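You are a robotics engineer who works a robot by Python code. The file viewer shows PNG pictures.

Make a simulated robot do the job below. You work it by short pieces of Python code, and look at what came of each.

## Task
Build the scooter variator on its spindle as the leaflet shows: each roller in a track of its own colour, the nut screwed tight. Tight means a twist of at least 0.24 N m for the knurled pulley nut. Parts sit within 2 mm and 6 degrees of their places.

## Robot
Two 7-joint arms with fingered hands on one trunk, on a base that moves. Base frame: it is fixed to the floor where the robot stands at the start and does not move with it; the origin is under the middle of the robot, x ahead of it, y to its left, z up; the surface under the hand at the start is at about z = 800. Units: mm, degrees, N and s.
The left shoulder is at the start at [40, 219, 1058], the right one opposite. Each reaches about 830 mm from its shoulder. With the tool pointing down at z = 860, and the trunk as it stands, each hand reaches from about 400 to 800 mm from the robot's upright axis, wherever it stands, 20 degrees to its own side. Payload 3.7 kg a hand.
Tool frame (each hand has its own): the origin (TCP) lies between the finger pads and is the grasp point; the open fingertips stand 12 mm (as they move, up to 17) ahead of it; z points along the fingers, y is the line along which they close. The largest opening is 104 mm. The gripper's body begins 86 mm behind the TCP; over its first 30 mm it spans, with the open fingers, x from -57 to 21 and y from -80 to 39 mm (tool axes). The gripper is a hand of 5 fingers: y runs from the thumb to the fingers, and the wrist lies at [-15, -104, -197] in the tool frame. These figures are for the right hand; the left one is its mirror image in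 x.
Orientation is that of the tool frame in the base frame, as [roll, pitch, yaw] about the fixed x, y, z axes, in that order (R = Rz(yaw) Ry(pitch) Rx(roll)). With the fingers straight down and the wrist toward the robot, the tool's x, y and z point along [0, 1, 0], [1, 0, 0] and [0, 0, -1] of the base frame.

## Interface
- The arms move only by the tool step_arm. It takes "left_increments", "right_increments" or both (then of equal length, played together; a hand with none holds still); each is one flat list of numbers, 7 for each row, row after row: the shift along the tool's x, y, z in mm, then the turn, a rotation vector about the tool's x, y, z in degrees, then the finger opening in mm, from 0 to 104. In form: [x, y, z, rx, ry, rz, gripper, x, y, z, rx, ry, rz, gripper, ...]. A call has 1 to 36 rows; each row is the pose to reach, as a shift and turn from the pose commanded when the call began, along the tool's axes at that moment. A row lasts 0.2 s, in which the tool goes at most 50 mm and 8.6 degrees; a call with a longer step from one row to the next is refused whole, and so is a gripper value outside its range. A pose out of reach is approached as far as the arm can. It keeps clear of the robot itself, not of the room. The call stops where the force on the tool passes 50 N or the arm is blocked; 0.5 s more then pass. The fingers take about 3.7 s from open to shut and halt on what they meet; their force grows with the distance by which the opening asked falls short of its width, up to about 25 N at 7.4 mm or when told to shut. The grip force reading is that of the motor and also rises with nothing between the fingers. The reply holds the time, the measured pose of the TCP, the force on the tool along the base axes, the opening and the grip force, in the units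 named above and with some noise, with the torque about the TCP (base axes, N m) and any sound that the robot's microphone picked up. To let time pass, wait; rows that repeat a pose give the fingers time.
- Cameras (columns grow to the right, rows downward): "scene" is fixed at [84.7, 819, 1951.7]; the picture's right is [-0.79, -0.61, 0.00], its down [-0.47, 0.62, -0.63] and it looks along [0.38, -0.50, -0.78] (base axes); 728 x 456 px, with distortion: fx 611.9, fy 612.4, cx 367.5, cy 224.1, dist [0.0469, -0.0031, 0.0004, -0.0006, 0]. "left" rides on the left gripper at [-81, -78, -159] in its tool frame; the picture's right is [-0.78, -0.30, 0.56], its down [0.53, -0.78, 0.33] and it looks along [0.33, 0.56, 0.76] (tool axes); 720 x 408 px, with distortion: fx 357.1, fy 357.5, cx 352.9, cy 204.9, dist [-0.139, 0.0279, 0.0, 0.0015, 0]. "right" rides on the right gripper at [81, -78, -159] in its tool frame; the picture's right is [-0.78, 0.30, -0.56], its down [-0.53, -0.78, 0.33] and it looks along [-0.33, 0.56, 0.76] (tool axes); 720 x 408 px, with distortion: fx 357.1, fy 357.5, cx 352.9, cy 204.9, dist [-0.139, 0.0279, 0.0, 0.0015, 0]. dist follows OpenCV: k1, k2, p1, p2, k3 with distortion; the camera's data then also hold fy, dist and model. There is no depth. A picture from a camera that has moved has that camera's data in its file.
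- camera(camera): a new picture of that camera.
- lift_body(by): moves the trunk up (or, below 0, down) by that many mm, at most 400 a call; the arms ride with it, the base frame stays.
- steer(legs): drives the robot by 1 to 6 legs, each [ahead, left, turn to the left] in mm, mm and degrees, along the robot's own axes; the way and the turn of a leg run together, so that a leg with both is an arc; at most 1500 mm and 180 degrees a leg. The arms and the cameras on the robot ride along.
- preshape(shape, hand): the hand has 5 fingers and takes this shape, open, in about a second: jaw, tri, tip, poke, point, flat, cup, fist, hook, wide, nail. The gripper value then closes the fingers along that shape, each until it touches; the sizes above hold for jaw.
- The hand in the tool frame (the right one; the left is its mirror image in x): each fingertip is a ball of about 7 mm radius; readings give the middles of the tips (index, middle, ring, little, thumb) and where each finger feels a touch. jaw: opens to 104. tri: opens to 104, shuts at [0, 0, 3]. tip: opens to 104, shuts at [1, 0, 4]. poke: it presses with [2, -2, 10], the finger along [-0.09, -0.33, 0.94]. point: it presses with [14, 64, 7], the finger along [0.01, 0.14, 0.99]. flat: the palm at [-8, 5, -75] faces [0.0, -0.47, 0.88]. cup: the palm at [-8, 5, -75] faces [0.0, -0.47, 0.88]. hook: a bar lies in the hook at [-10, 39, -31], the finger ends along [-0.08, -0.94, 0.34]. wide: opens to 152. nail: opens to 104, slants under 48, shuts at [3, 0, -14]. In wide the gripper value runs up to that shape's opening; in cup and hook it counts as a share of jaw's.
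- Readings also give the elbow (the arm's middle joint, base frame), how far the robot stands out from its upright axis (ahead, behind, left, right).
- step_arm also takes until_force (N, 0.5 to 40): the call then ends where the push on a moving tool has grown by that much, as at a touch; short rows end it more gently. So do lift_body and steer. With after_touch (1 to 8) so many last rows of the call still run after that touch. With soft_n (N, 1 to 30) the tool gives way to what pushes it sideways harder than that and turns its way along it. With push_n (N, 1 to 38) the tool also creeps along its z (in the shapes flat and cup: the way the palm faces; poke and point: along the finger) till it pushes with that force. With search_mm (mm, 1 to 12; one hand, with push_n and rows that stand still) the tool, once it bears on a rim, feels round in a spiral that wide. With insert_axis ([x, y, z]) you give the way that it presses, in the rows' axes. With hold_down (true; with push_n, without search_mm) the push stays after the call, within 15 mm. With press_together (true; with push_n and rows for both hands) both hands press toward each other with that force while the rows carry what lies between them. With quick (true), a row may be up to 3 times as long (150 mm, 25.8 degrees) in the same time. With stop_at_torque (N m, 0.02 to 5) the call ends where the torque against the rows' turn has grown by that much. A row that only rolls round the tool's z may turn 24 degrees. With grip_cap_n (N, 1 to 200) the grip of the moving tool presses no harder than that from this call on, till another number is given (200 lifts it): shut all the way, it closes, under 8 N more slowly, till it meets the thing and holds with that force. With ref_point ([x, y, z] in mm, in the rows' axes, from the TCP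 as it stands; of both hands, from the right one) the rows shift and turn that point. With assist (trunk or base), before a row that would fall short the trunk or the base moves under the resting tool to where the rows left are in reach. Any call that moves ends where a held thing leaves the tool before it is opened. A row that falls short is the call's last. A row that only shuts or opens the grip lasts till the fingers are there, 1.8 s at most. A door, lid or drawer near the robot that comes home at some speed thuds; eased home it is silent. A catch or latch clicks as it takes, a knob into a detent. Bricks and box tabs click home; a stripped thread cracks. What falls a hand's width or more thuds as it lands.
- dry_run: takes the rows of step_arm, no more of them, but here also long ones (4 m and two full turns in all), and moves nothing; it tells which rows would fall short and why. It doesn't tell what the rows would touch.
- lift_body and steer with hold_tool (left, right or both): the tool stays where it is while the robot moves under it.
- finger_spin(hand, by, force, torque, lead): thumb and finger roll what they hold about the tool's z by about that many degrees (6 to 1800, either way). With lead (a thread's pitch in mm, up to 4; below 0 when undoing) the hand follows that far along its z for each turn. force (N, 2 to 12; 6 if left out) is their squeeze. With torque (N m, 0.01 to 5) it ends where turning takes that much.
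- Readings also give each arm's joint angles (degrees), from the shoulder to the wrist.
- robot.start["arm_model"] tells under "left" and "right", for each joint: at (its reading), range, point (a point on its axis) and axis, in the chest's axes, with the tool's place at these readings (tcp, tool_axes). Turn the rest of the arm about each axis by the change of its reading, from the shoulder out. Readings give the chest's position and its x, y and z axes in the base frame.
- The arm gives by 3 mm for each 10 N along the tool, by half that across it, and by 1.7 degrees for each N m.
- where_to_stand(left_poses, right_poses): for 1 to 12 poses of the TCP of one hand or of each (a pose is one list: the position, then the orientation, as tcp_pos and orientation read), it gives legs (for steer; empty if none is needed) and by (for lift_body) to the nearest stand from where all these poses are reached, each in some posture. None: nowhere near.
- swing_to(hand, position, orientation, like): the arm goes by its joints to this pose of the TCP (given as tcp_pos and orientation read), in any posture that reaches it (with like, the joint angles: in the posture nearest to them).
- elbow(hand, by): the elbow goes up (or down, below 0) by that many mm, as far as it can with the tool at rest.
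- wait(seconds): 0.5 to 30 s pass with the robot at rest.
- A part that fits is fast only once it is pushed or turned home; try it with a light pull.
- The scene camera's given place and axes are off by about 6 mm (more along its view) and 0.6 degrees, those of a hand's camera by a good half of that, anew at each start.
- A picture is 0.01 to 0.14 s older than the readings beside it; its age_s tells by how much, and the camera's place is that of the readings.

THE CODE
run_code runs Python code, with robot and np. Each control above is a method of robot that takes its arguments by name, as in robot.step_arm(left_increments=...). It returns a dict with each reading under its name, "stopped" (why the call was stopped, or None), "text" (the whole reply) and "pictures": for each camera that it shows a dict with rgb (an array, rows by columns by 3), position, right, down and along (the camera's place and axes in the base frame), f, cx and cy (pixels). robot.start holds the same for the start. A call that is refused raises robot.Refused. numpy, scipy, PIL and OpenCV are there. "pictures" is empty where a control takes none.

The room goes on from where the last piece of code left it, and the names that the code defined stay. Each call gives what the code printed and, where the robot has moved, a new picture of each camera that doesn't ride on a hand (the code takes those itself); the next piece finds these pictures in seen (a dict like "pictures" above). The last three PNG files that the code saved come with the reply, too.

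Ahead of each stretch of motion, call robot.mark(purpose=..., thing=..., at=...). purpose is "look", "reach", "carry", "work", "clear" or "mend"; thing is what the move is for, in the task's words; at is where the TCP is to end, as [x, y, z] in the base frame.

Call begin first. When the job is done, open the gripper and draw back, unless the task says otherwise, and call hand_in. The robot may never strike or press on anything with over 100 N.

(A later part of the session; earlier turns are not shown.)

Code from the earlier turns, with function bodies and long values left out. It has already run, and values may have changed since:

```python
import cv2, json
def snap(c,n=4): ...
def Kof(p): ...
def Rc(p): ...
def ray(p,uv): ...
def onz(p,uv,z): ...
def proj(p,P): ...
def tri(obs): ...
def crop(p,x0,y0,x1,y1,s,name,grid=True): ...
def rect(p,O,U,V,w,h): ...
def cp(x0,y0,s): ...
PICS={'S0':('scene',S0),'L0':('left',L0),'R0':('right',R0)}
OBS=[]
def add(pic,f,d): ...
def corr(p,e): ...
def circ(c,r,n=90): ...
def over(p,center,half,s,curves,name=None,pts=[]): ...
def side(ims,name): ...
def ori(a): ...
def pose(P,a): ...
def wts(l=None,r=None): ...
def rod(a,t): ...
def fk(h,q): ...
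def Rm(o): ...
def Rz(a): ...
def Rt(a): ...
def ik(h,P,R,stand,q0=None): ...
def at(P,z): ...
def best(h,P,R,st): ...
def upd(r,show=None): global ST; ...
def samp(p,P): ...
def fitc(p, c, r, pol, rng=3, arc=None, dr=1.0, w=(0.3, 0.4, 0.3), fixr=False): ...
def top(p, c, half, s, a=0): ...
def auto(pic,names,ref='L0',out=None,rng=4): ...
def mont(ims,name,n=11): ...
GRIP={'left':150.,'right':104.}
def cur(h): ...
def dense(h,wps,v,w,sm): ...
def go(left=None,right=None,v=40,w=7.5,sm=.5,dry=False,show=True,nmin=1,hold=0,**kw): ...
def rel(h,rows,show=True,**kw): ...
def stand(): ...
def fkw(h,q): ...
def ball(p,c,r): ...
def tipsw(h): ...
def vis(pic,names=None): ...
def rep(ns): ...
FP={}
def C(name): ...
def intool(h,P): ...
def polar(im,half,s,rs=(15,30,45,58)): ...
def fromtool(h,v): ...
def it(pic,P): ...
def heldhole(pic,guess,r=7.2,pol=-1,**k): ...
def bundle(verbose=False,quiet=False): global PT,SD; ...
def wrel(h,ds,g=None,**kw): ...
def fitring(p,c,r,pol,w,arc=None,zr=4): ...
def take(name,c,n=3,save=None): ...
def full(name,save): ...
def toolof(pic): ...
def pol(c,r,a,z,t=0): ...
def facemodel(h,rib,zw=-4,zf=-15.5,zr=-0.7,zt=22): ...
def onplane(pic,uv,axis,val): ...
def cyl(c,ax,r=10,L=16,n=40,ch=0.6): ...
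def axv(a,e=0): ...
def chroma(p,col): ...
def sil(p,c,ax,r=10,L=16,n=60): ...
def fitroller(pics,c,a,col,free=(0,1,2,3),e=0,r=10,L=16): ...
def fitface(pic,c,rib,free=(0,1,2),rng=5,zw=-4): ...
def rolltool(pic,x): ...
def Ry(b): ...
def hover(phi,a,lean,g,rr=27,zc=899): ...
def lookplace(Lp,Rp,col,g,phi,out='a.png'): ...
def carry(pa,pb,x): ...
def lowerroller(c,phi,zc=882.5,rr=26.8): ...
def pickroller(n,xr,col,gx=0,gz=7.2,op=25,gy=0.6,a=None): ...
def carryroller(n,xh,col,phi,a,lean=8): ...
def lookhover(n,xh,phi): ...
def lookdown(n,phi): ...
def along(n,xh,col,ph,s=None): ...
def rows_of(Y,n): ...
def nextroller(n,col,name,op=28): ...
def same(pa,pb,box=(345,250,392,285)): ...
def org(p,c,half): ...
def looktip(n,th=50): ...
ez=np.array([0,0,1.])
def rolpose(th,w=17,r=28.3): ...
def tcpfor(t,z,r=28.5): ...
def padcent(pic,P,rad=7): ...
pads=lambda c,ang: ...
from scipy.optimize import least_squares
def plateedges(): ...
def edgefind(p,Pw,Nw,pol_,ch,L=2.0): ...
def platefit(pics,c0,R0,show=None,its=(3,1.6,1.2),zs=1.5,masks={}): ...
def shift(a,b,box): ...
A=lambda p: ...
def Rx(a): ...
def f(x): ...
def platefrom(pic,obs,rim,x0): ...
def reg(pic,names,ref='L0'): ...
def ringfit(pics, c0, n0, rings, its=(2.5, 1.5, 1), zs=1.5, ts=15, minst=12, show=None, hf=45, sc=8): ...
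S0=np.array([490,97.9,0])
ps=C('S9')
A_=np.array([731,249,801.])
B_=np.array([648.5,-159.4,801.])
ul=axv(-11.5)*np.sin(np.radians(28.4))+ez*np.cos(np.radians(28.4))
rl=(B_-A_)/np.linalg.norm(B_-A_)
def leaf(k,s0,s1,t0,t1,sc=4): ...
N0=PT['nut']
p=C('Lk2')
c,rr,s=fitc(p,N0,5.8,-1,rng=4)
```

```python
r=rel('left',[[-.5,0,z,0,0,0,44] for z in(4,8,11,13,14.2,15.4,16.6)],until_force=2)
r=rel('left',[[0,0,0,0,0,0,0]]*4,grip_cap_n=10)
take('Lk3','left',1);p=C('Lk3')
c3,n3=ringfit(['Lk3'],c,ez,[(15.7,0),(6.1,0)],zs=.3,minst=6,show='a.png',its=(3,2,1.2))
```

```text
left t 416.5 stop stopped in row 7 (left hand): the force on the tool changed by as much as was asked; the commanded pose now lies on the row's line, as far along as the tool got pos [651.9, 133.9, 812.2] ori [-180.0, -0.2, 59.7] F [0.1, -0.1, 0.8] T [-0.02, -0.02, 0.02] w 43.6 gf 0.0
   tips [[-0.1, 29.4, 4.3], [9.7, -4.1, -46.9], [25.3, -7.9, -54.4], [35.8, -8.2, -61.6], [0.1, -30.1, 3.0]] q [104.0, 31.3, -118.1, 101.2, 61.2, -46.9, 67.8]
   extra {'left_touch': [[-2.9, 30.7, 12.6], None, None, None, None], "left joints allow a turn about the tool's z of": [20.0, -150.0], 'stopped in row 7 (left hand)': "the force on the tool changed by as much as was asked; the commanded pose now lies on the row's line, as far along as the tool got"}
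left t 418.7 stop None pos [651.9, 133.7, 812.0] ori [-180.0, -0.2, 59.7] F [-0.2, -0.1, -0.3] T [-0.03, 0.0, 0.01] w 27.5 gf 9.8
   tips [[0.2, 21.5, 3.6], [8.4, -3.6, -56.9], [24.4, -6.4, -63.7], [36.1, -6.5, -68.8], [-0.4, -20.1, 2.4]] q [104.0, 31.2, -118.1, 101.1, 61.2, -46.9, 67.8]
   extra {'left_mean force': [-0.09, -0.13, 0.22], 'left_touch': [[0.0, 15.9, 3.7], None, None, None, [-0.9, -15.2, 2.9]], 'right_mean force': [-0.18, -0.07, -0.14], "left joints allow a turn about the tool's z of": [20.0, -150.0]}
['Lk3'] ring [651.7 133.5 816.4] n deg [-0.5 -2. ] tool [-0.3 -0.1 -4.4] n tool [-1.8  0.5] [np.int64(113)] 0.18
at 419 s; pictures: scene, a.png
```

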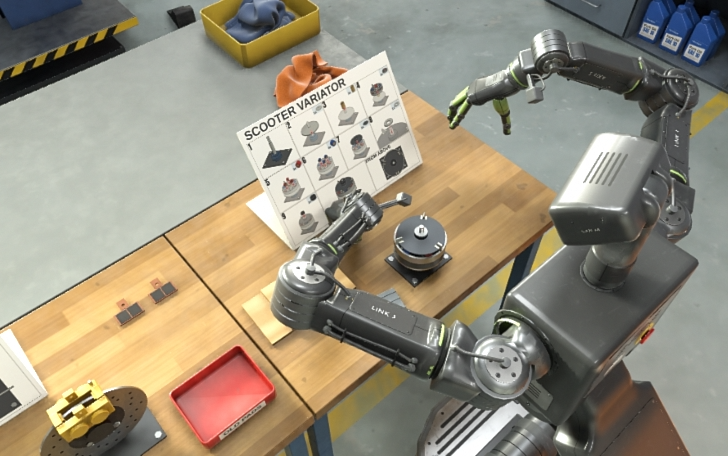

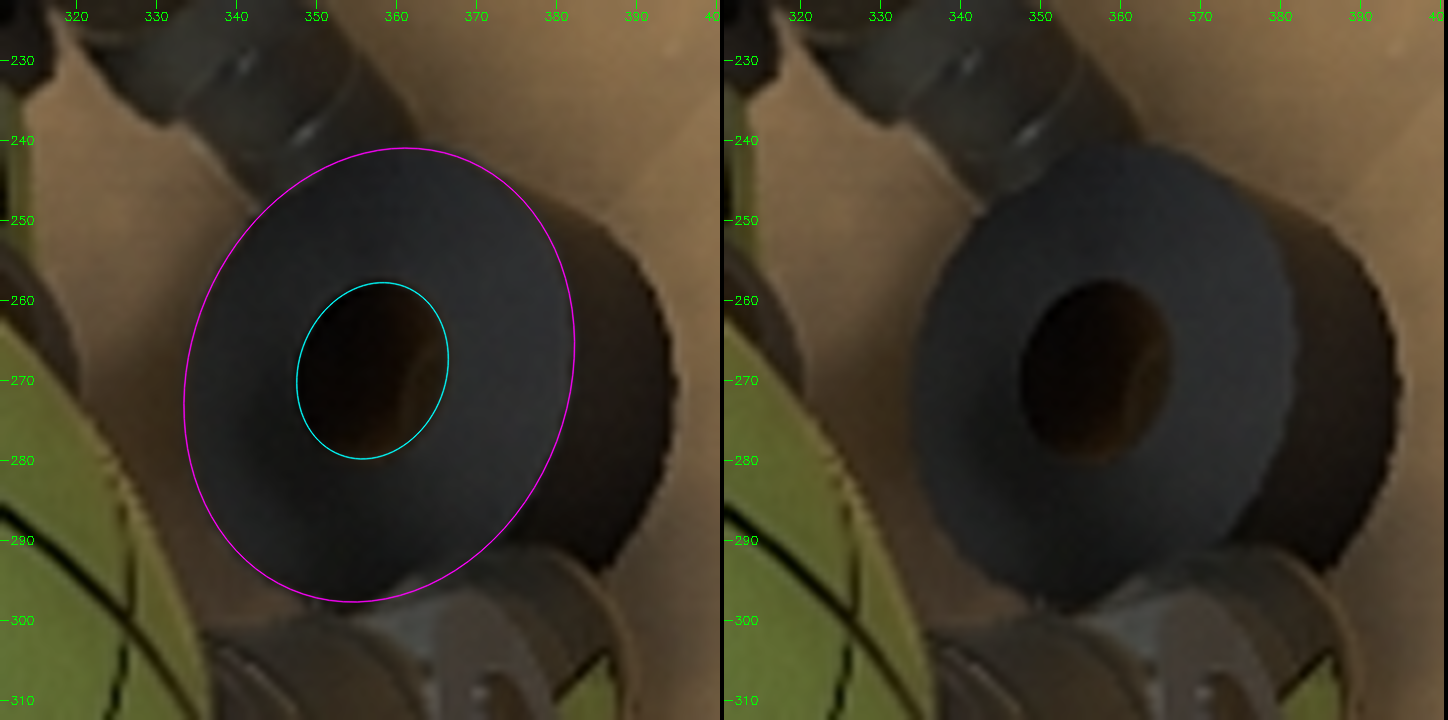

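```python
robot.mark(purpose='carry',thing='knurled pulley nut',at=[490,98,933])
P,R=cur('left')
r=go(left=[(P+[-2,0,30],-30,0),(np.array([622,128,915.]),-30,0),(np.array([545,110,950.]),-30,0),(at(S0,942)+[.2,.2,0],-30,0)],v=30)
take('Lk4','left',2);take('Rk4','right',2)
ims=reg('Lk4','b2 b4')+reg('Rk4','b3 b4','R12');side(ims,'b.png')
P,R=cur('left');kt=it('Lk3',c3)
print(shift('Lk3','Lk4',(335,245,380,295)))
ck,nk=ringfit(['Lk4'],P+R@kt,ez,[(15.7,0),(6.1,0)],zs=.3,minst=6,its=(3,2,1.2))
ck,nk=ringfit(['Lk4','Rk4'],ck,nk,[(15.7,0),(6.1,0)],zs=5,minst=6,its=(3,2,1.2))
side([over(C(k),at(S0,932),40,10,[circ(ck,15.7),circ(ck,6.1),circ(ck-14.3*nk,15.7),circ(at(S0,908),6),circ(at(S0,908),14)]) for k in('Lk4','Rk4')],'a.png')
```

```text
left t 421.7 stop None pos [491.7, 99.4, 942.4] ori [-179.9, 0.2, 60.3] F [0.7, 0.0, -0.8] T [-0.03, -0.01, 0.02] w 27.4 gf 10.0
   tips [[0.2, 21.5, 3.6], [8.1, -3.2, -57.6], [24.5, -3.6, -66.2], [36.6, -5.9, -71.7], [-0.4, -20.1, 2.4]] q [124.0, 26.7, -106.9, 126.7, 75.8, -66.3, 88.0]
   extra {'left_touch': [[0.4, 15.4, 3.6], None, None, None, [0.5, -15.1, 2.9]], "left joints allow a turn about the tool's z of": [230.0, -130.0]}
Lk4 reg [ 0.189 -0.371  0.796  0.098  0.025  0.088] [0.2 0.4 0.2 0.4]
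Rk4 reg [-0.117  0.292  0.062 -0.026 -0.007 -0.012] [0.  0.1 0.  0. ]
(0.2, 0.2, 0.8)
['Lk4'] ring [490.2  97.6 946.8] n deg [ 0.4 -0.9] tool [-2.4 -0.4 -4.4] n tool [-0.8  0.7] [np.int64(111)] 0.18
['Lk4', 'Rk4'] ring [490.9  97.8 945.9] n deg [-0.  -0.6] tool [-1.8  0.1 -3.4] n tool [-0.7  0.2] [np.int64(110), np.int64(105)] 0.2
at 422 s; pictures: scene, b.png, a.png
```

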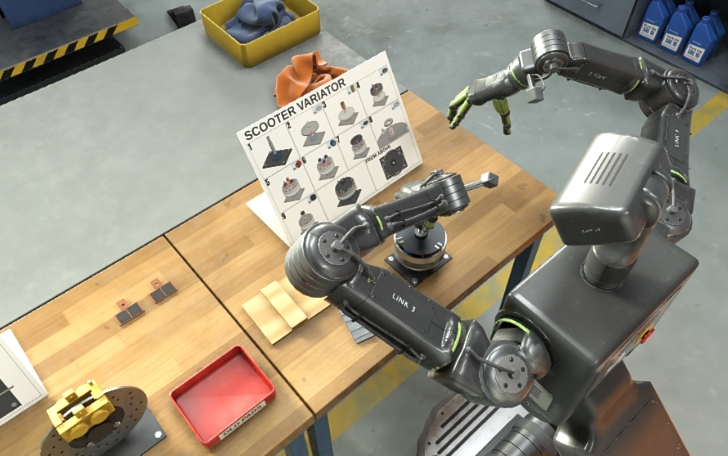

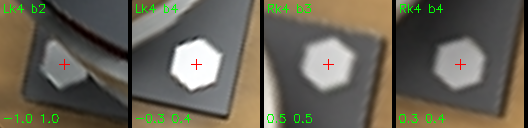

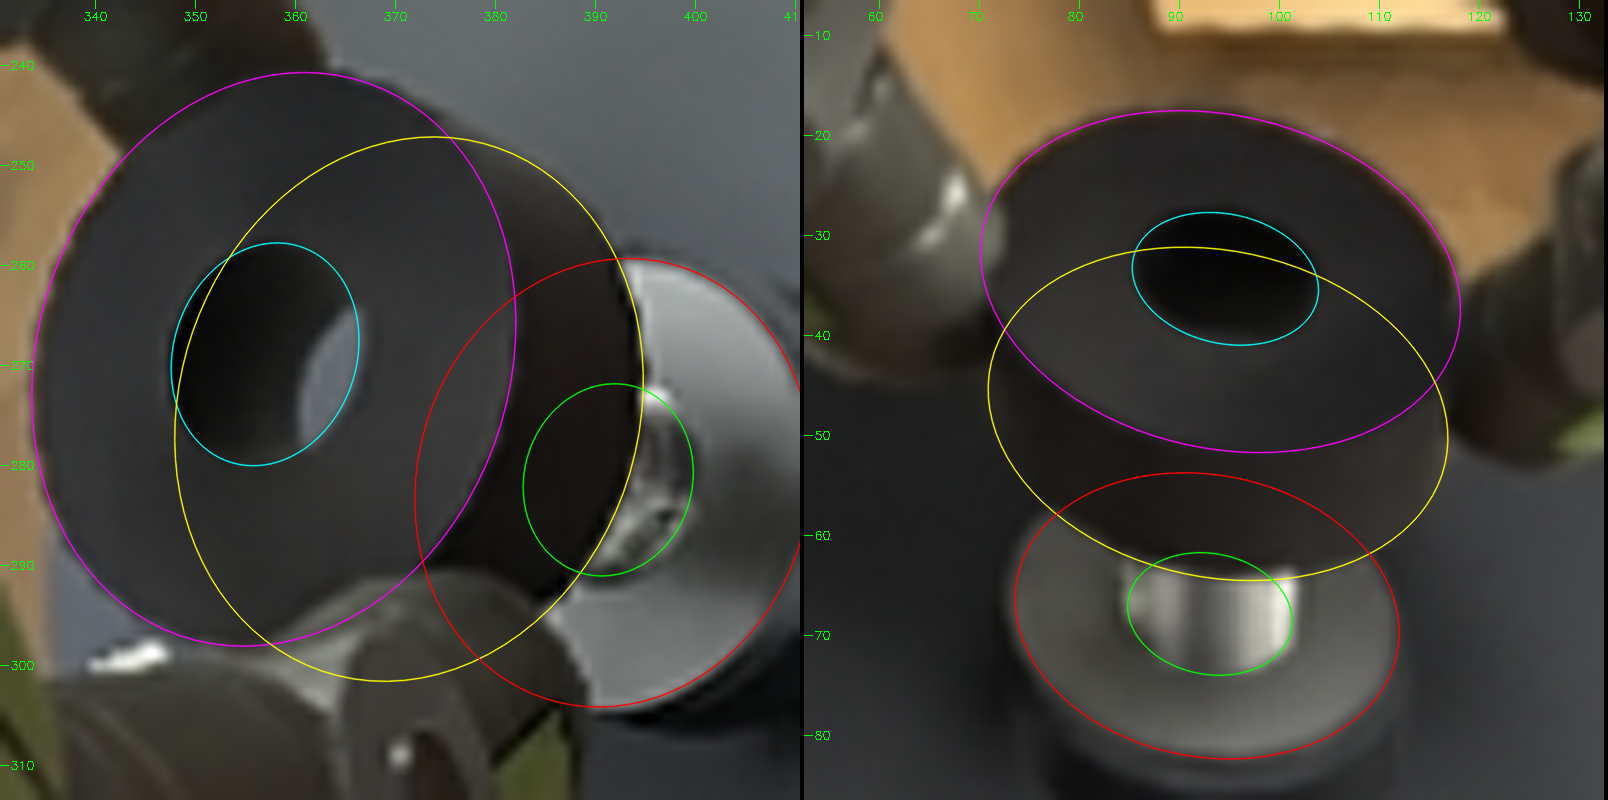

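```python
def looknut(n,zguess,show='a.png',left=True):
    Lp,Rp='Lk'+n,'Rk'+n;take(Lp,'left',1);take(Rp,'right',2)
    reg(Rp,'b3 b4','R12')
    side([over(C(k),at(S0,922),40,10,[]) for k in(Lp,Rp)],show)
    return Lp,Rp
d=np.array([-1.0,.3,0])
r=wrel('left',[d*.7-2*ez,d-4.5*ez,d-6.5*ez,d-8*ez,d-9*ez,d-10*ez,d-11*ez,d-12*ez,d-13*ez],until_force=3)
Lp,Rp=looknut('5',937);reg(Lp,'b4')
ck,nk=ringfit([Lp,Rp],cur('left')[0]+[-1,-1.2,3.5],ez,[(15.7,0),(6.1,0)],zs=5,minst=6,its=(3,2,1.2),show='b.png')
```

```text
left t 426.6 stop None pos [489.5, 98.4, 928.9] ori [-179.8, 0.2, 60.3] F [-0.4, 0.5, -0.9] T [0.02, 0.02, 0.0] w 27.5 gf 9.8
   tips [[0.2, 21.5, 3.6], [8.1, -3.2, -57.6], [24.5, -3.6, -66.2], [36.6, -5.9, -71.7], [-0.4, -20.1, 2.4]] q [122.5, 26.3, -107.8, 127.5, 73.3, -66.2, 89.8]
   extra {'left_touch': [[0.4, 16.2, 4.3], None, None, None, [-0.8, -15.3, 2.0]], "left joints allow a turn about the tool's z of": [230.0, -130.0]}
Rk5 reg [-0.158  0.328  0.042 -0.03  -0.011 -0.013] [0.  0.1 0.  0. ]
Lk5 reg [-0.499 -0.681  0.399  0.044 -0.039 -0.011] [0.  0.1]
['Lk5', 'Rk5'] ring [489.3  97.7 932.9] n deg [-0.4 -1.8] tool [-0.7  0.2 -4. ] n tool [-1.9  0.4] [np.int64(112), np.int64(88)] 0.16
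at 427 s; pictures: scene, a.png, b.png
```

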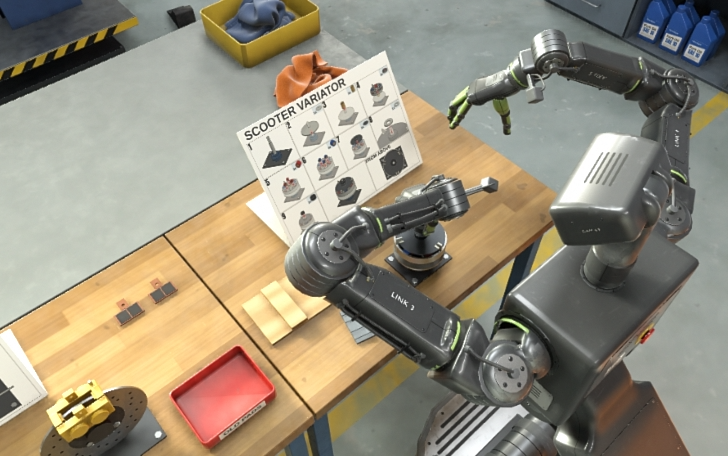

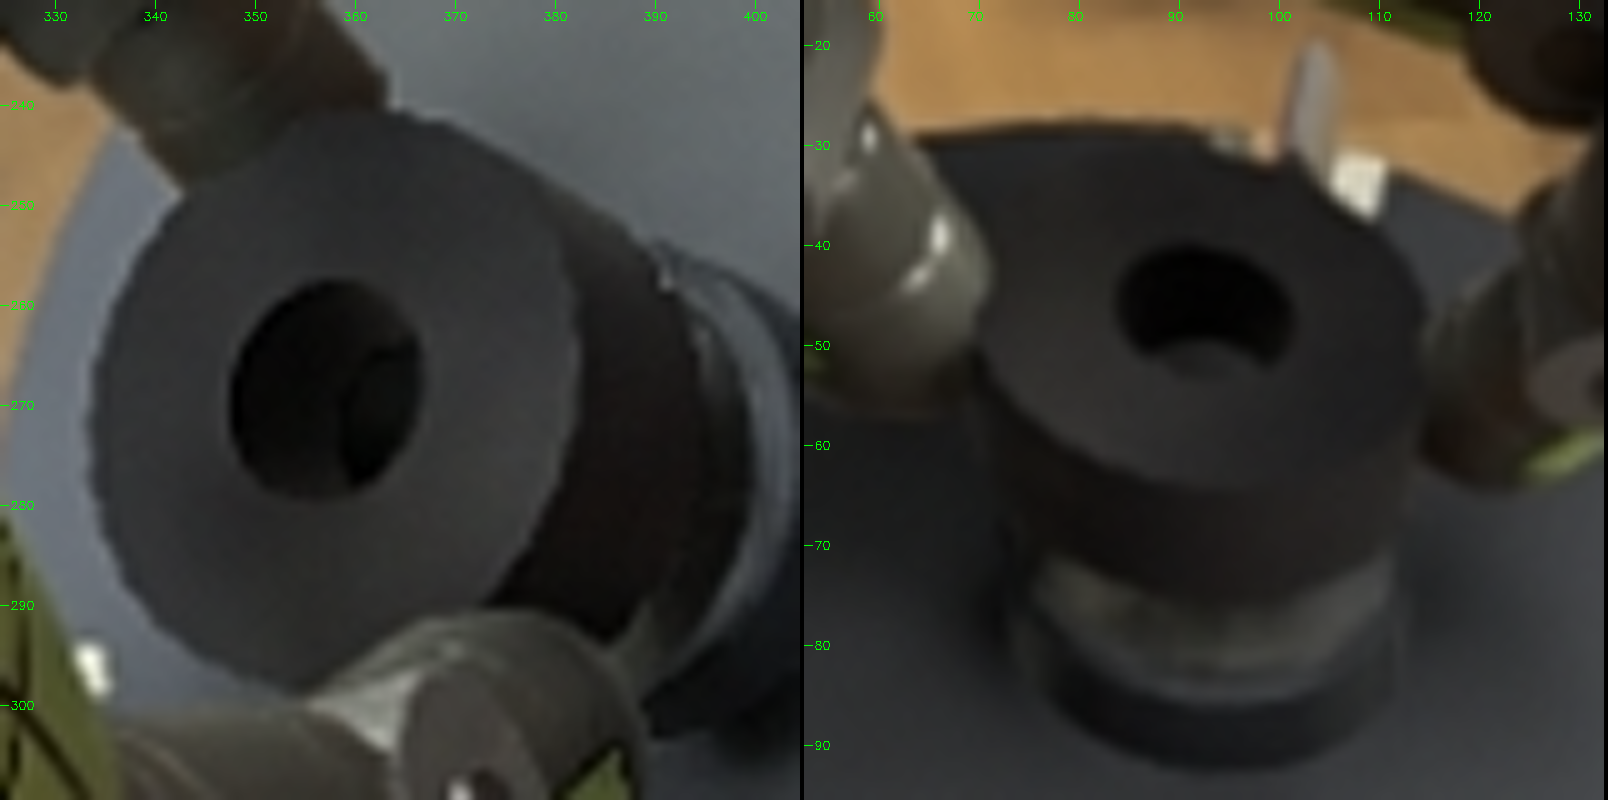

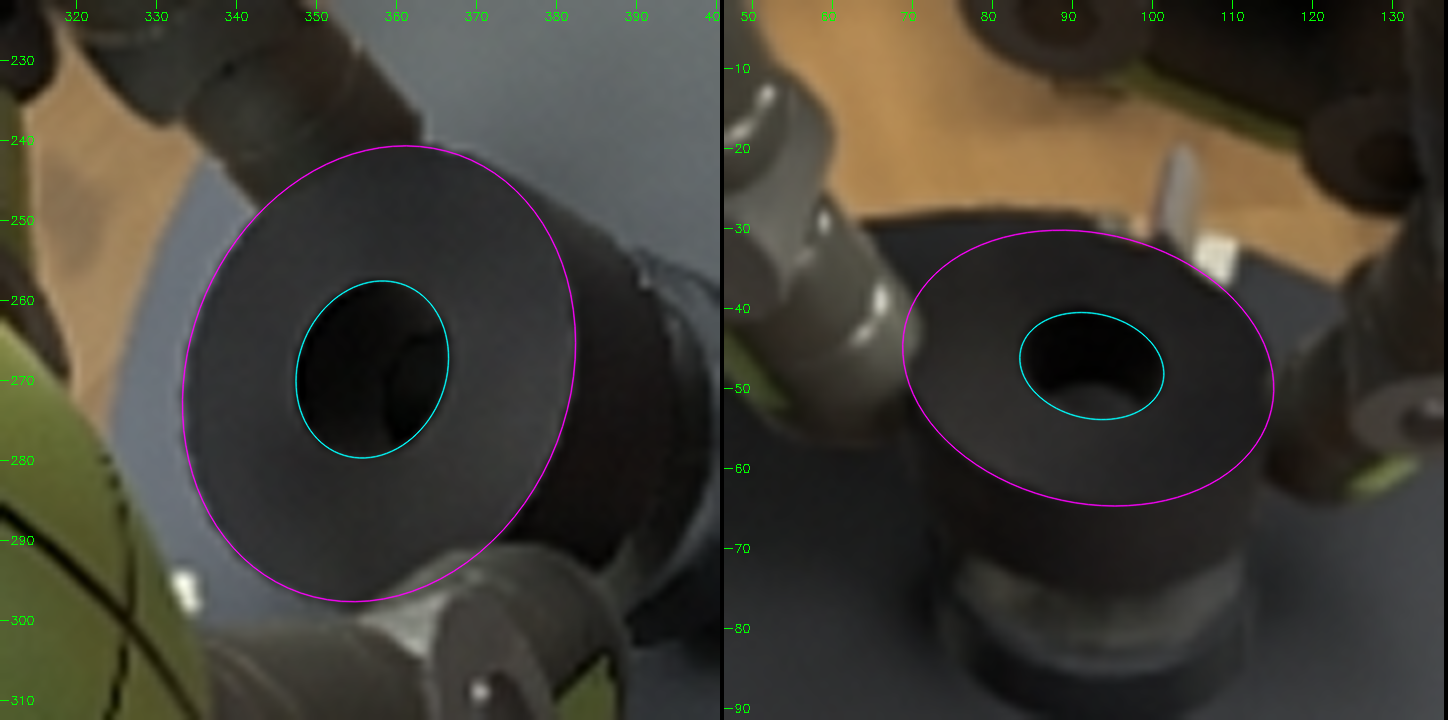

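```python
d=np.array([.4,.1,0])
r=wrel('left',[d*min(1,z/2)-z*ez for z in np.arange(1,12.5,1.1)],until_force=3)
Lp,Rp=looknut('6',937);reg(Lp,'b4')
ck,nk=ringfit([Lp,Rp],cur('left')[0]+[0,-.5,4],ez,[(15.7,0),(6.1,0)],zs=5,minst=6,its=(3,2,1.2))
```

```text
left t 431.3 stop stopped in row 8 (left hand): the force on the tool changed by as much as was asked; the commanded pose now lies on the row's line, as far along as the tool got pos [489.9, 98.8, 923.6] ori [-179.9, 0.2, 60.3] F [0.6, -1.3, 1.0] T [-0.05, -0.02, 0.0] w 27.1 gf 9.7
   tips [[0.2, 21.5, 3.6], [8.1, -3.2, -57.6], [24.5, -3.6, -66.2], [36.6, -5.9, -71.7], [-0.4, -20.1, 2.4]] q [121.9, 26.3, -108.1, 127.7, 72.2, -66.1, 90.3]
   extra {'left_touch': [[-0.3, 15.9, 3.8], None, None, None, [0.4, -15.2, 3.1]], "left joints allow a turn about the tool's z of": [230.0, -130.0], 'stopped in row 8 (left hand)': "the force on the tool changed by as much as was asked; the commanded pose now lies on the row's line, as far along as the tool got"}
Rk6 reg [-0.074  0.33  -0.064 -0.034 -0.009 -0.007] [0.  0.1 0.  0.1]
Lk6 reg [ 0.17  -0.432  0.024  0.024  0.009 -0.014] [0. 0.]
['Lk6', 'Rk6'] ring [489.7  98.  928.4] n deg [-1.   0.4] tool [-0.8  0.2 -4.8] n tool [-0.4 -1.2] [np.int64(112), np.int64(82)] 0.29
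at 432 s; pictures: scene, a.png
```

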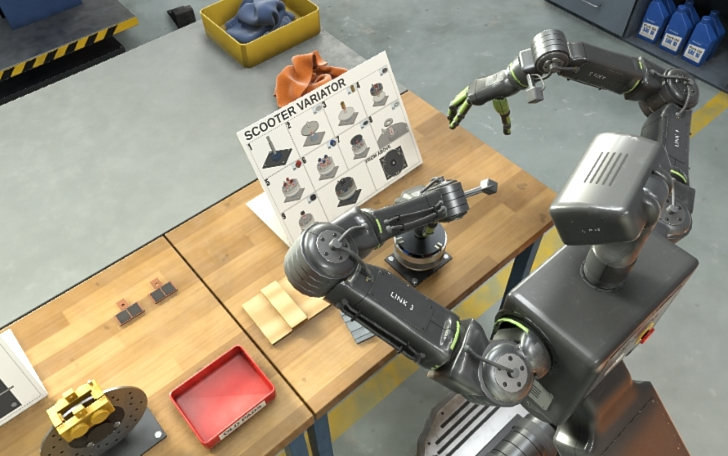

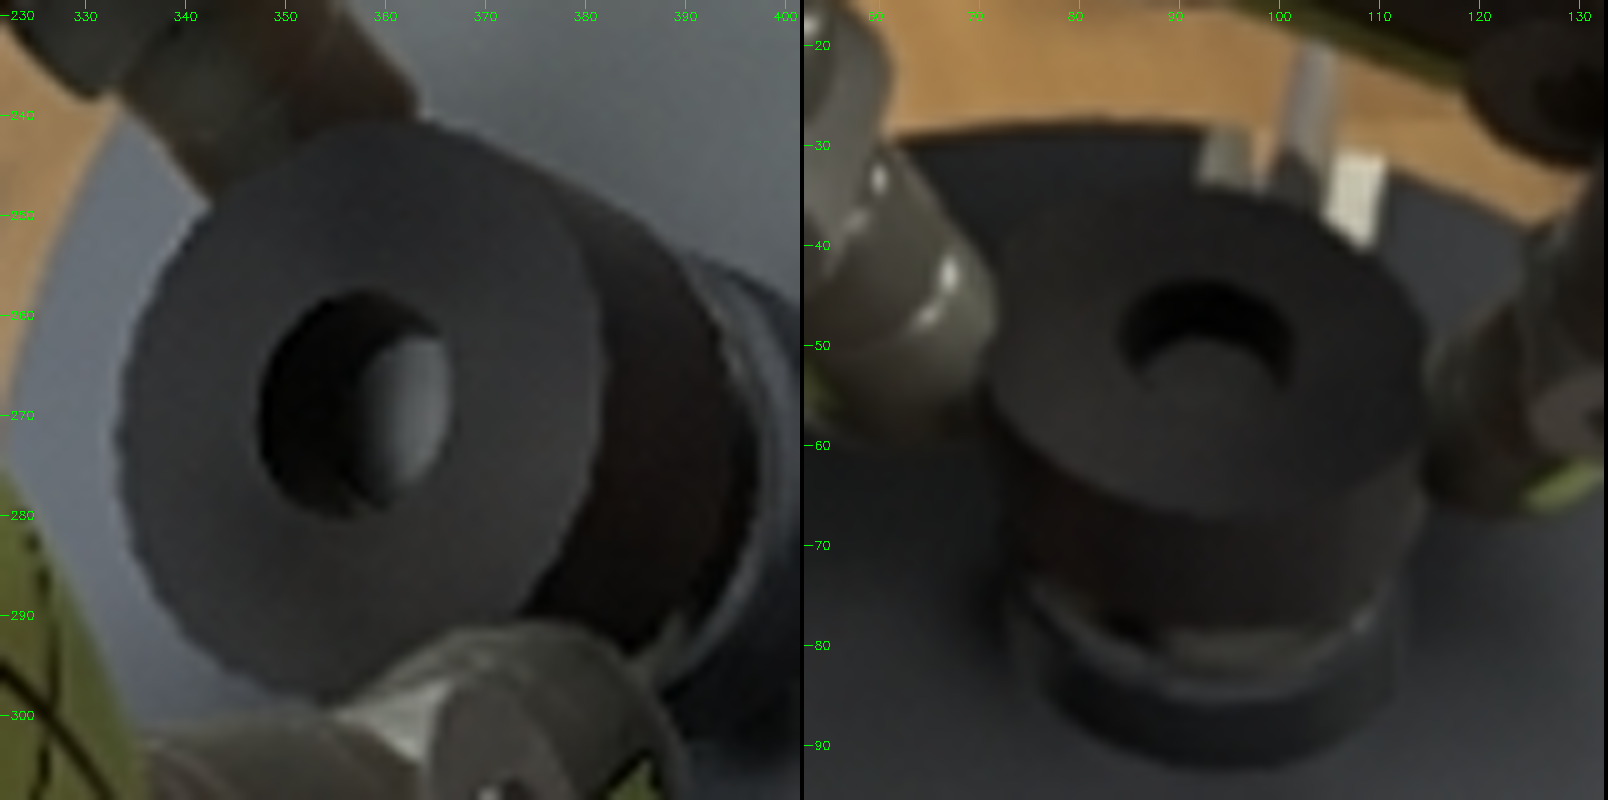

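```python
robot.mark(purpose='work',thing='knurled pulley nut',at=[490,98,918])
r=upd(robot.finger_spin(hand='left',by=360,force=6,torque=0.33,lead=1.5),'left');print(r['text'][:700])
Lp,Rp=looknut('7',937);reg(Lp,'b4')
ck,nk=ringfit([Lp,Rp],ck-[0,0,1],ez,[(15.7,0),(6.1,0)],zs=5,minst=6,its=(3,2,1.2))
```

```text
left t 454.4 stop None pos [488.6, 99.1, 922.8] ori [-179.8, 0.2, 60.3] F [-1.6, 0.6, 0.2] T [-0.03, 0.02, 0.02] w 37.6 gf 0.1
   tips [[-1.1, 24.9, 3.4], [8.1, -3.4, -51.1], [25.5, -5.7, -59.1], [36.1, -7.5, -64.6], [1.0, -24.6, 3.0]] q [121.7, 26.1, -108.2, 127.7, 72.0, -66.1, 90.5]
   extra {'fingers rolled': 359.0, 'strokes': 11}
clock: 454.4
left_tcp_pos: [488.6, 99.1, 922.8]
left_orientation: [-179.8, 0.2, 60.3]
left_ft_force: [-1.6, 0.6, 0.2]
left_ft_torque: [-0.03, 0.02, 0.02]
left_width: 37.6
left_grasp_force: 0.1
left_shape: tip
left_fingertips: [[-1.1, 24.9, 3.4], [8.1, -3.4, -51.1], [25.5, -5.7, -59.1], [36.1, -7.5, -64.6], [1.0, -24.6, 3.0]]
left_joint angles: [121.7, 26.1, -108.2, 127.7, 72.0, -66.1, 90.5]
left_elbow: [460.4, 440.6, 1210.6]
right_tcp_pos: [498.3, -131.2, 1029.6]
right_orientation: [179.6, -0.1, 114.9]
right_ft_force: [0.3, 1.0, -0.5]
right_ft_torque: [0.01, -0.04, 0.0]
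right_width: 95.9
right_grasp_force: 0.0
right_shape: wide
right_fingertips: [[5.0, 56.8, 1.8], [-11.2, 58.8, 3.8], [-27.7,
Rk7 reg [-0.165  0.313  0.036 -0.029 -0.012 -0.012] [0.  0.1 0.  0. ]
Lk7 reg [-0.78  -1.232  0.656  0.077 -0.06  -0.022] [0.1 0.1]
['Lk7', 'Rk7'] ring [489.8  97.9 926.3] n deg [-0.9 -0.3] tool [-0.4  1.6 -3.5] n tool [-0.9 -0.8] [np.int64(116), np.int64(77)] 0.18
at 455 s; pictures: scene, a.png
```

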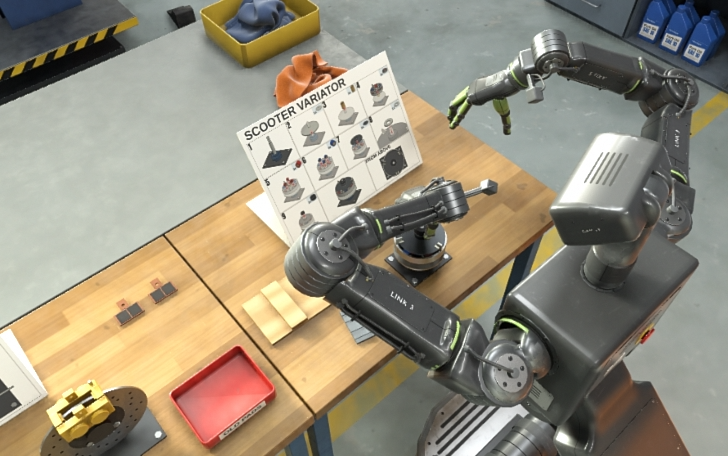

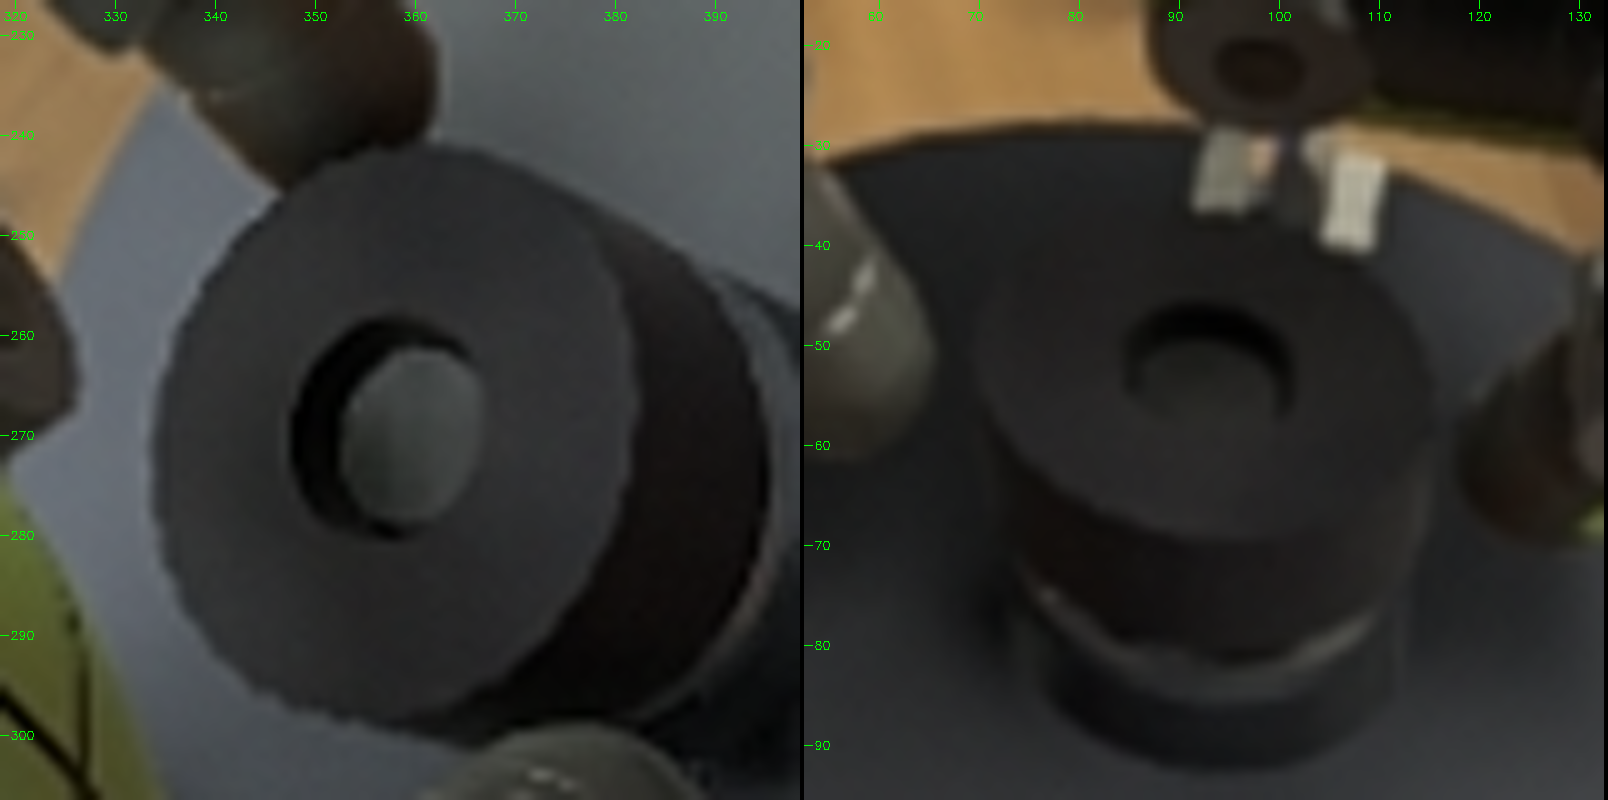

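```python
r=upd(robot.finger_spin(hand='left',by=960,force=6,torque=0.33,lead=2.4),'left');print(r['text'][-600:])
Lp,Rp=looknut('8',937);reg(Lp,'b4')
ck,nk=ringfit([Lp,Rp],at(ck,922.5),ez,[(15.7,0),(6.1,0)],zs=5,minst=6,its=(3,2,1.2))
```

```text
left t 524.8 stop None pos [482.2, 108.1, 917.7] ori [179.3, -0.6, -52.9] F [0.2, -0.2, 0.0] T [0.02, 0.01, 0.0] w 39.5 gf 0.1
   tips [[-0.3, 25.9, 4.2], [7.7, -3.8, -46.7], [24.9, -6.9, -54.1], [35.8, -7.9, -62.3], [-0.8, -28.1, 2.5]] q [78.9, 25.1, -64.7, 95.2, 114.5, -92.0, -58.1]
   extra {'left_mean force': [-0.33, 2.34, -0.13], 'right_mean force': [-0.18, -0.13, -0.1], 'fingers rolled': 960.0, 'strokes': 26}
e: [-0.01, -0.05, -0.03]
right_width: 95.9
right_grasp_force: 0.0
right_shape: wide
right_fingertips: [[5.0, 56.8, 1.8], [-11.2, 58.8, 3.8], [-27.7, 59.6, 0.2], [-42.3, 55.2, -18.3], [0.1, -59.2, 1.1]]
right_joint angles: [105.2, 62.1, -75.9, 112.1, -82.9, 76.5, -163.2]
right_elbow: [196.5, -354.0, 1109.0]
trunk travel left (down, up): [-298.0, 173.0]
robot x, y, heading: [101.9, 167.1, -12.2]
stands out: [526.0, 399.0, 410.0, 562.0]
chest position: [105.4, 163.0, 1061.8]
chest axes: [[0.9786, -0.2058, -0.0018], [0.2058, 0.9786, 0.001], [0.0015, -0.0013, 1.0]]
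fingers rolled: 960.0
strokes: 26
Rk8 reg [-0.091  0.32  -0.096 -0.031 -0.012 -0.009] [0.  0.1 0.  0. ]
Lk8 reg [ 2.211  0.604 -0.292 -0.044  0.156 -0.011] [0.2 0.1]
['Lk8', 'Rk8'] ring [491.3  99.4 921. ] n deg [-0.8  9.8] tool [12.4 -2.  -3.2] n tool [-7.7 -4.6] [np.int64(55), np.int64(38)] 0.41
at 525 s; pictures: scene, a.png
```

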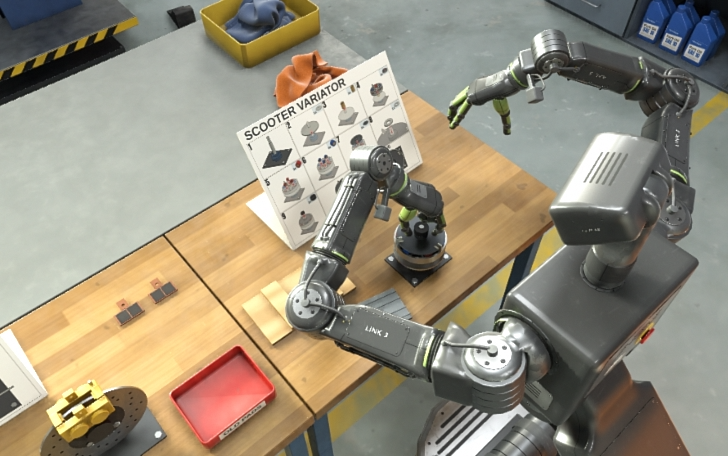

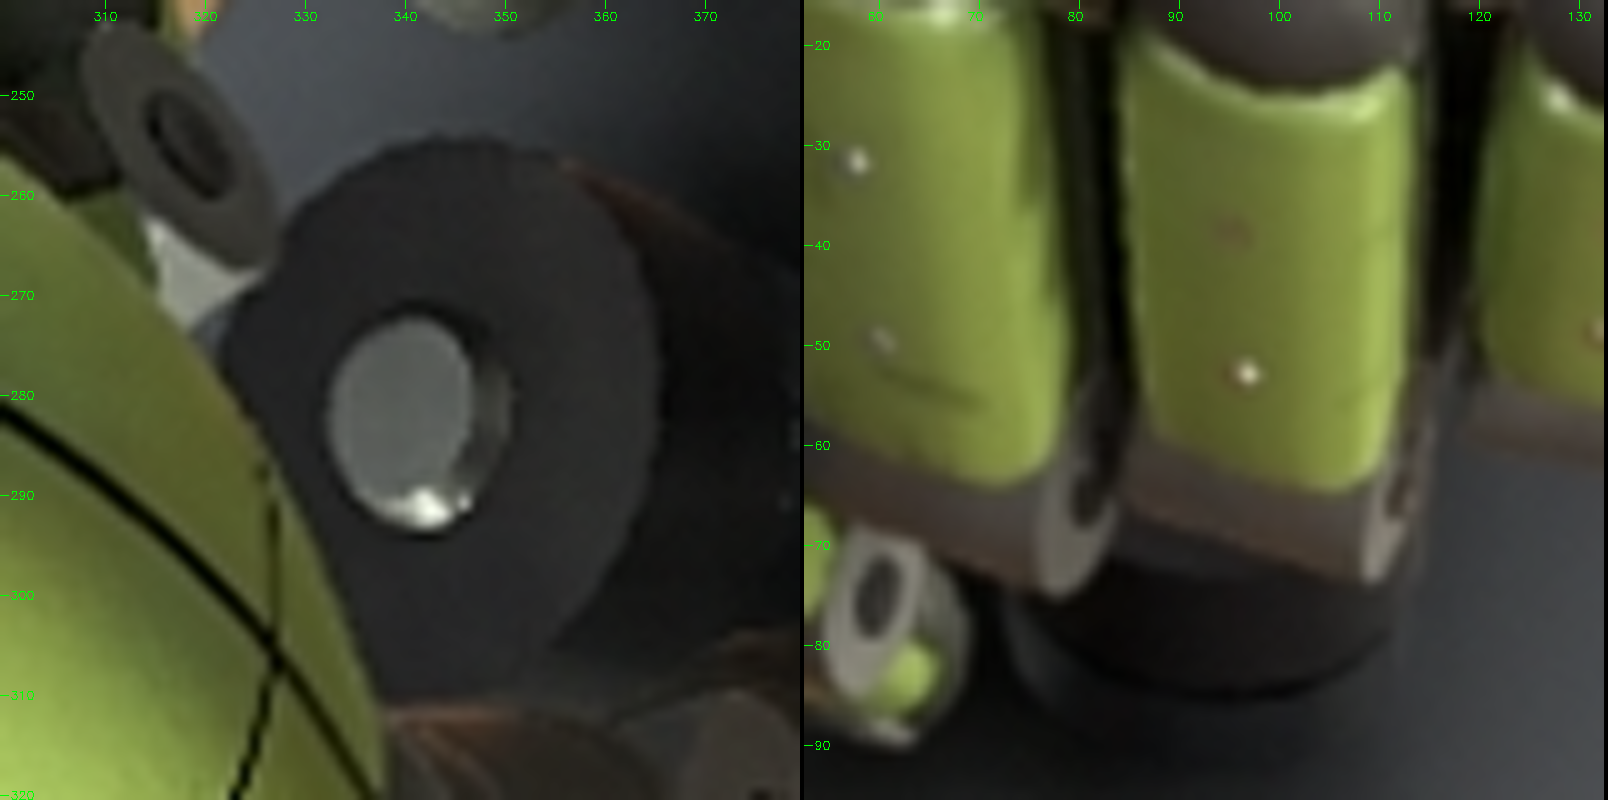

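```python
print(r['text'])
OBS[:]=[o for o in OBS if o[0]!='Lk8'];FP.pop('Lk8');side(reg('Lk8','b1 b2'),'c.png')
ck,nk=ringfit(['Lk8'],np.array([489.8,97.9,922.]),ez,[(15.7,0)],zs=1,minst=5,its=(2,1.2))
side([over(C(k),at(S0,915),100,4,[circ(at(S0,922),15.7),circ(at(S0,908),15.7),circ(at(S0,923.3),5.1)]) for k in('Lk8','Rk8')],'a.png');full('Lk8','b.png')
```

```text
clock: 524.8
left_tcp_pos: [482.2, 108.1, 917.7]
left_orientation: [179.3, -0.6, -52.9]
left_ft_force: [0.2, -0.2, 0.0]
left_mean force: [-0.33, 2.34, -0.13]
left_ft_torque: [0.02, 0.01, 0.0]
left_width: 39.5
left_grasp_force: 0.1
left_shape: tip
left_fingertips: [[-0.3, 25.9, 4.2], [7.7, -3.8, -46.7], [24.9, -6.9, -54.1], [35.8, -7.9, -62.3], [-0.8, -28.1, 2.5]]
left_joint angles: [78.9, 25.1, -64.7, 95.2, 114.5, -92.0, -58.1]
left_elbow: [499.1, 424.9, 1014.4]
right_tcp_pos: [498.3, -131.3, 1029.7]
right_orientation: [179.5, -0.1, 114.9]
right_ft_force: [-0.8, -0.3, 0.2]
right_mean force: [-0.18, -0.13, -0.1]
right_ft_torque: [-0.01, -0.05, -0.03]
right_width: 95.9
right_grasp_force: 0.0
right_shape: wide
right_fingertips: [[5.0, 56.8, 1.8], [-11.2, 58.8, 3.8], [-27.7, 59.6, 0.2], [-42.3, 55.2, -18.3], [0.1, -59.2, 1.1]]
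right_joint angles: [105.2, 62.1, -75.9, 112.1, -82.9, 76.5, -163.2]
right_elbow: [196.5, -354.0, 1109.0]
trunk travel left (down, up): [-298.0, 173.0]
robot x, y, heading: [101.9, 167.1, -12.2]
stands out: [526.0, 399.0, 410.0, 562.0]
chest position: [105.4, 163.0, 1061.8]
chest axes: [[0.9786, -0.2058, -0.0018], [0.2058, 0.9786, 0.001], [0.0015, -0.0013, 1.0]]
fingers rolled: 960.0
strokes: 26
Lk8 reg [-0.247 -0.591 -0.789  0.014  0.002 -0.003] [0.1 0.2 0.1 0.2]
['Lk8'] ring [489.5  98.3 922.1] n deg [0.  0.5] tool [12.2  0.1 -4.2] n tool [0.2 0.4] [np.int64(48)] 0.14
at 525 s; pictures: c.png, a.png, b.png
```

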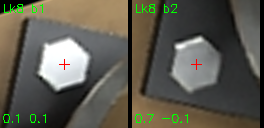

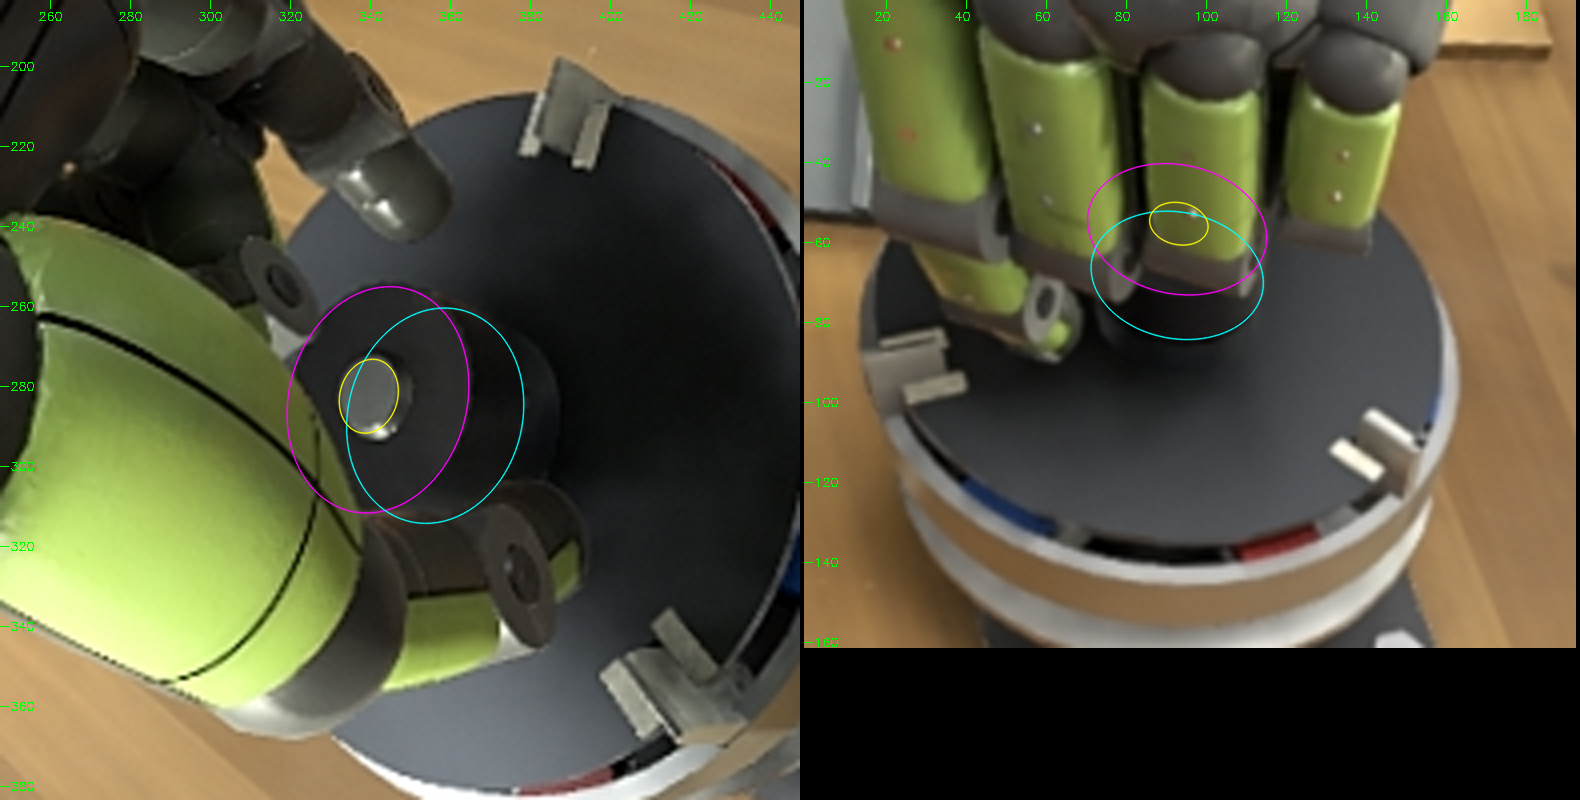

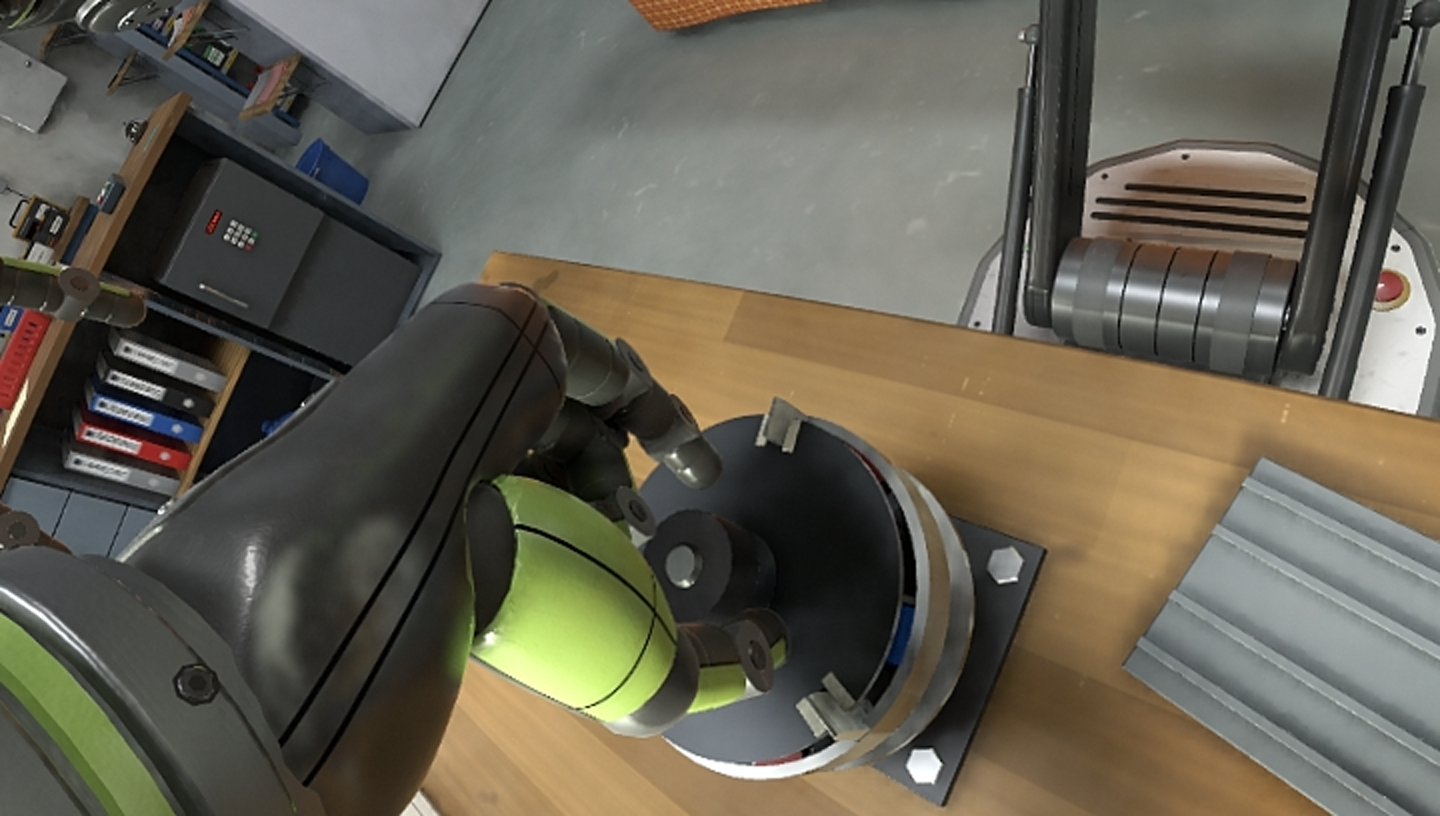

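```python
robot.mark(purpose='work',thing='knurled pulley nut',at=[490,98,916])
P,R=cur('left');Pc=P+R@np.array([12.4,.2,0])
go(left=[(P+[0,0,8],None,46),(at(Pc,937),-125,60)],v=10,show=False)
r=upd(robot.preshape(shape='tri',hand='left'),None);GRIP['left']=104
go(left=[(at(Pc,916.5),-100,44)],nmin=10)
Lp,Rp=looknut('9',0);reg(Lp,'b1 b2')
ck,nk=ringfit([Lp],np.array([489.7,98.1,922.]),ez,[(15.7,0)],zs=.3,minst=5,its=(2,1.2))
FP.pop(Lp);ck2,nk=ringfit([Lp],ck,ez,[(15.7,0)],zs=.3,minst=5,its=(2.5,1.2))
p=C(Lp);over(p,ck2,80,6,[circ(ck2,15.7)]+[ball(p,t,6) for t in tipsw('left')[[0,1,4]]],'b.png');
```

```text
left t 530.5 stop None pos [489.0, 100.1, 917.3] ori [179.8, -0.2, -9.9] F [-0.3, 0.0, 1.4] T [-0.02, 0.03, -0.01] w 42.4 gf 0.0
   tips [[-9.4, 29.1, 5.3], [9.3, 28.1, 3.1], [23.5, -7.2, -55.4], [35.8, -7.9, -62.3], [0.0, -29.4, 2.6]] q [80.2, 34.6, -67.4, 111.5, 96.5, -72.4, -12.9]
   extra {"left joints allow a turn about the tool's z of": [160.0, -200.0]}
Rk9 reg [-0.084  0.322 -0.066 -0.025 -0.01  -0.015] [0. 0. 0. 0.]
Lk9 reg [ 0.545 -0.759 -0.273 -0.04  -0.006 -0.134] [0.1 0.6 0.1 0.5]
['Lk9'] ring [489.8  98.4 922. ] n deg [-0.3  0.9] tool [ 1.1  1.6 -4.7] n tool [-0.2 -0.6] [np.int64(59)] 0.17
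['Lk9'] ring [490.7  98.4 922. ] n deg [-0.2  0.6] tool [ 2.   1.4 -4.7] n tool [-0.1 -0.4] [np.int64(57)] 0.16
b.png crop 274 190 6
at 531 s; pictures: scene, a.png, b.png
```

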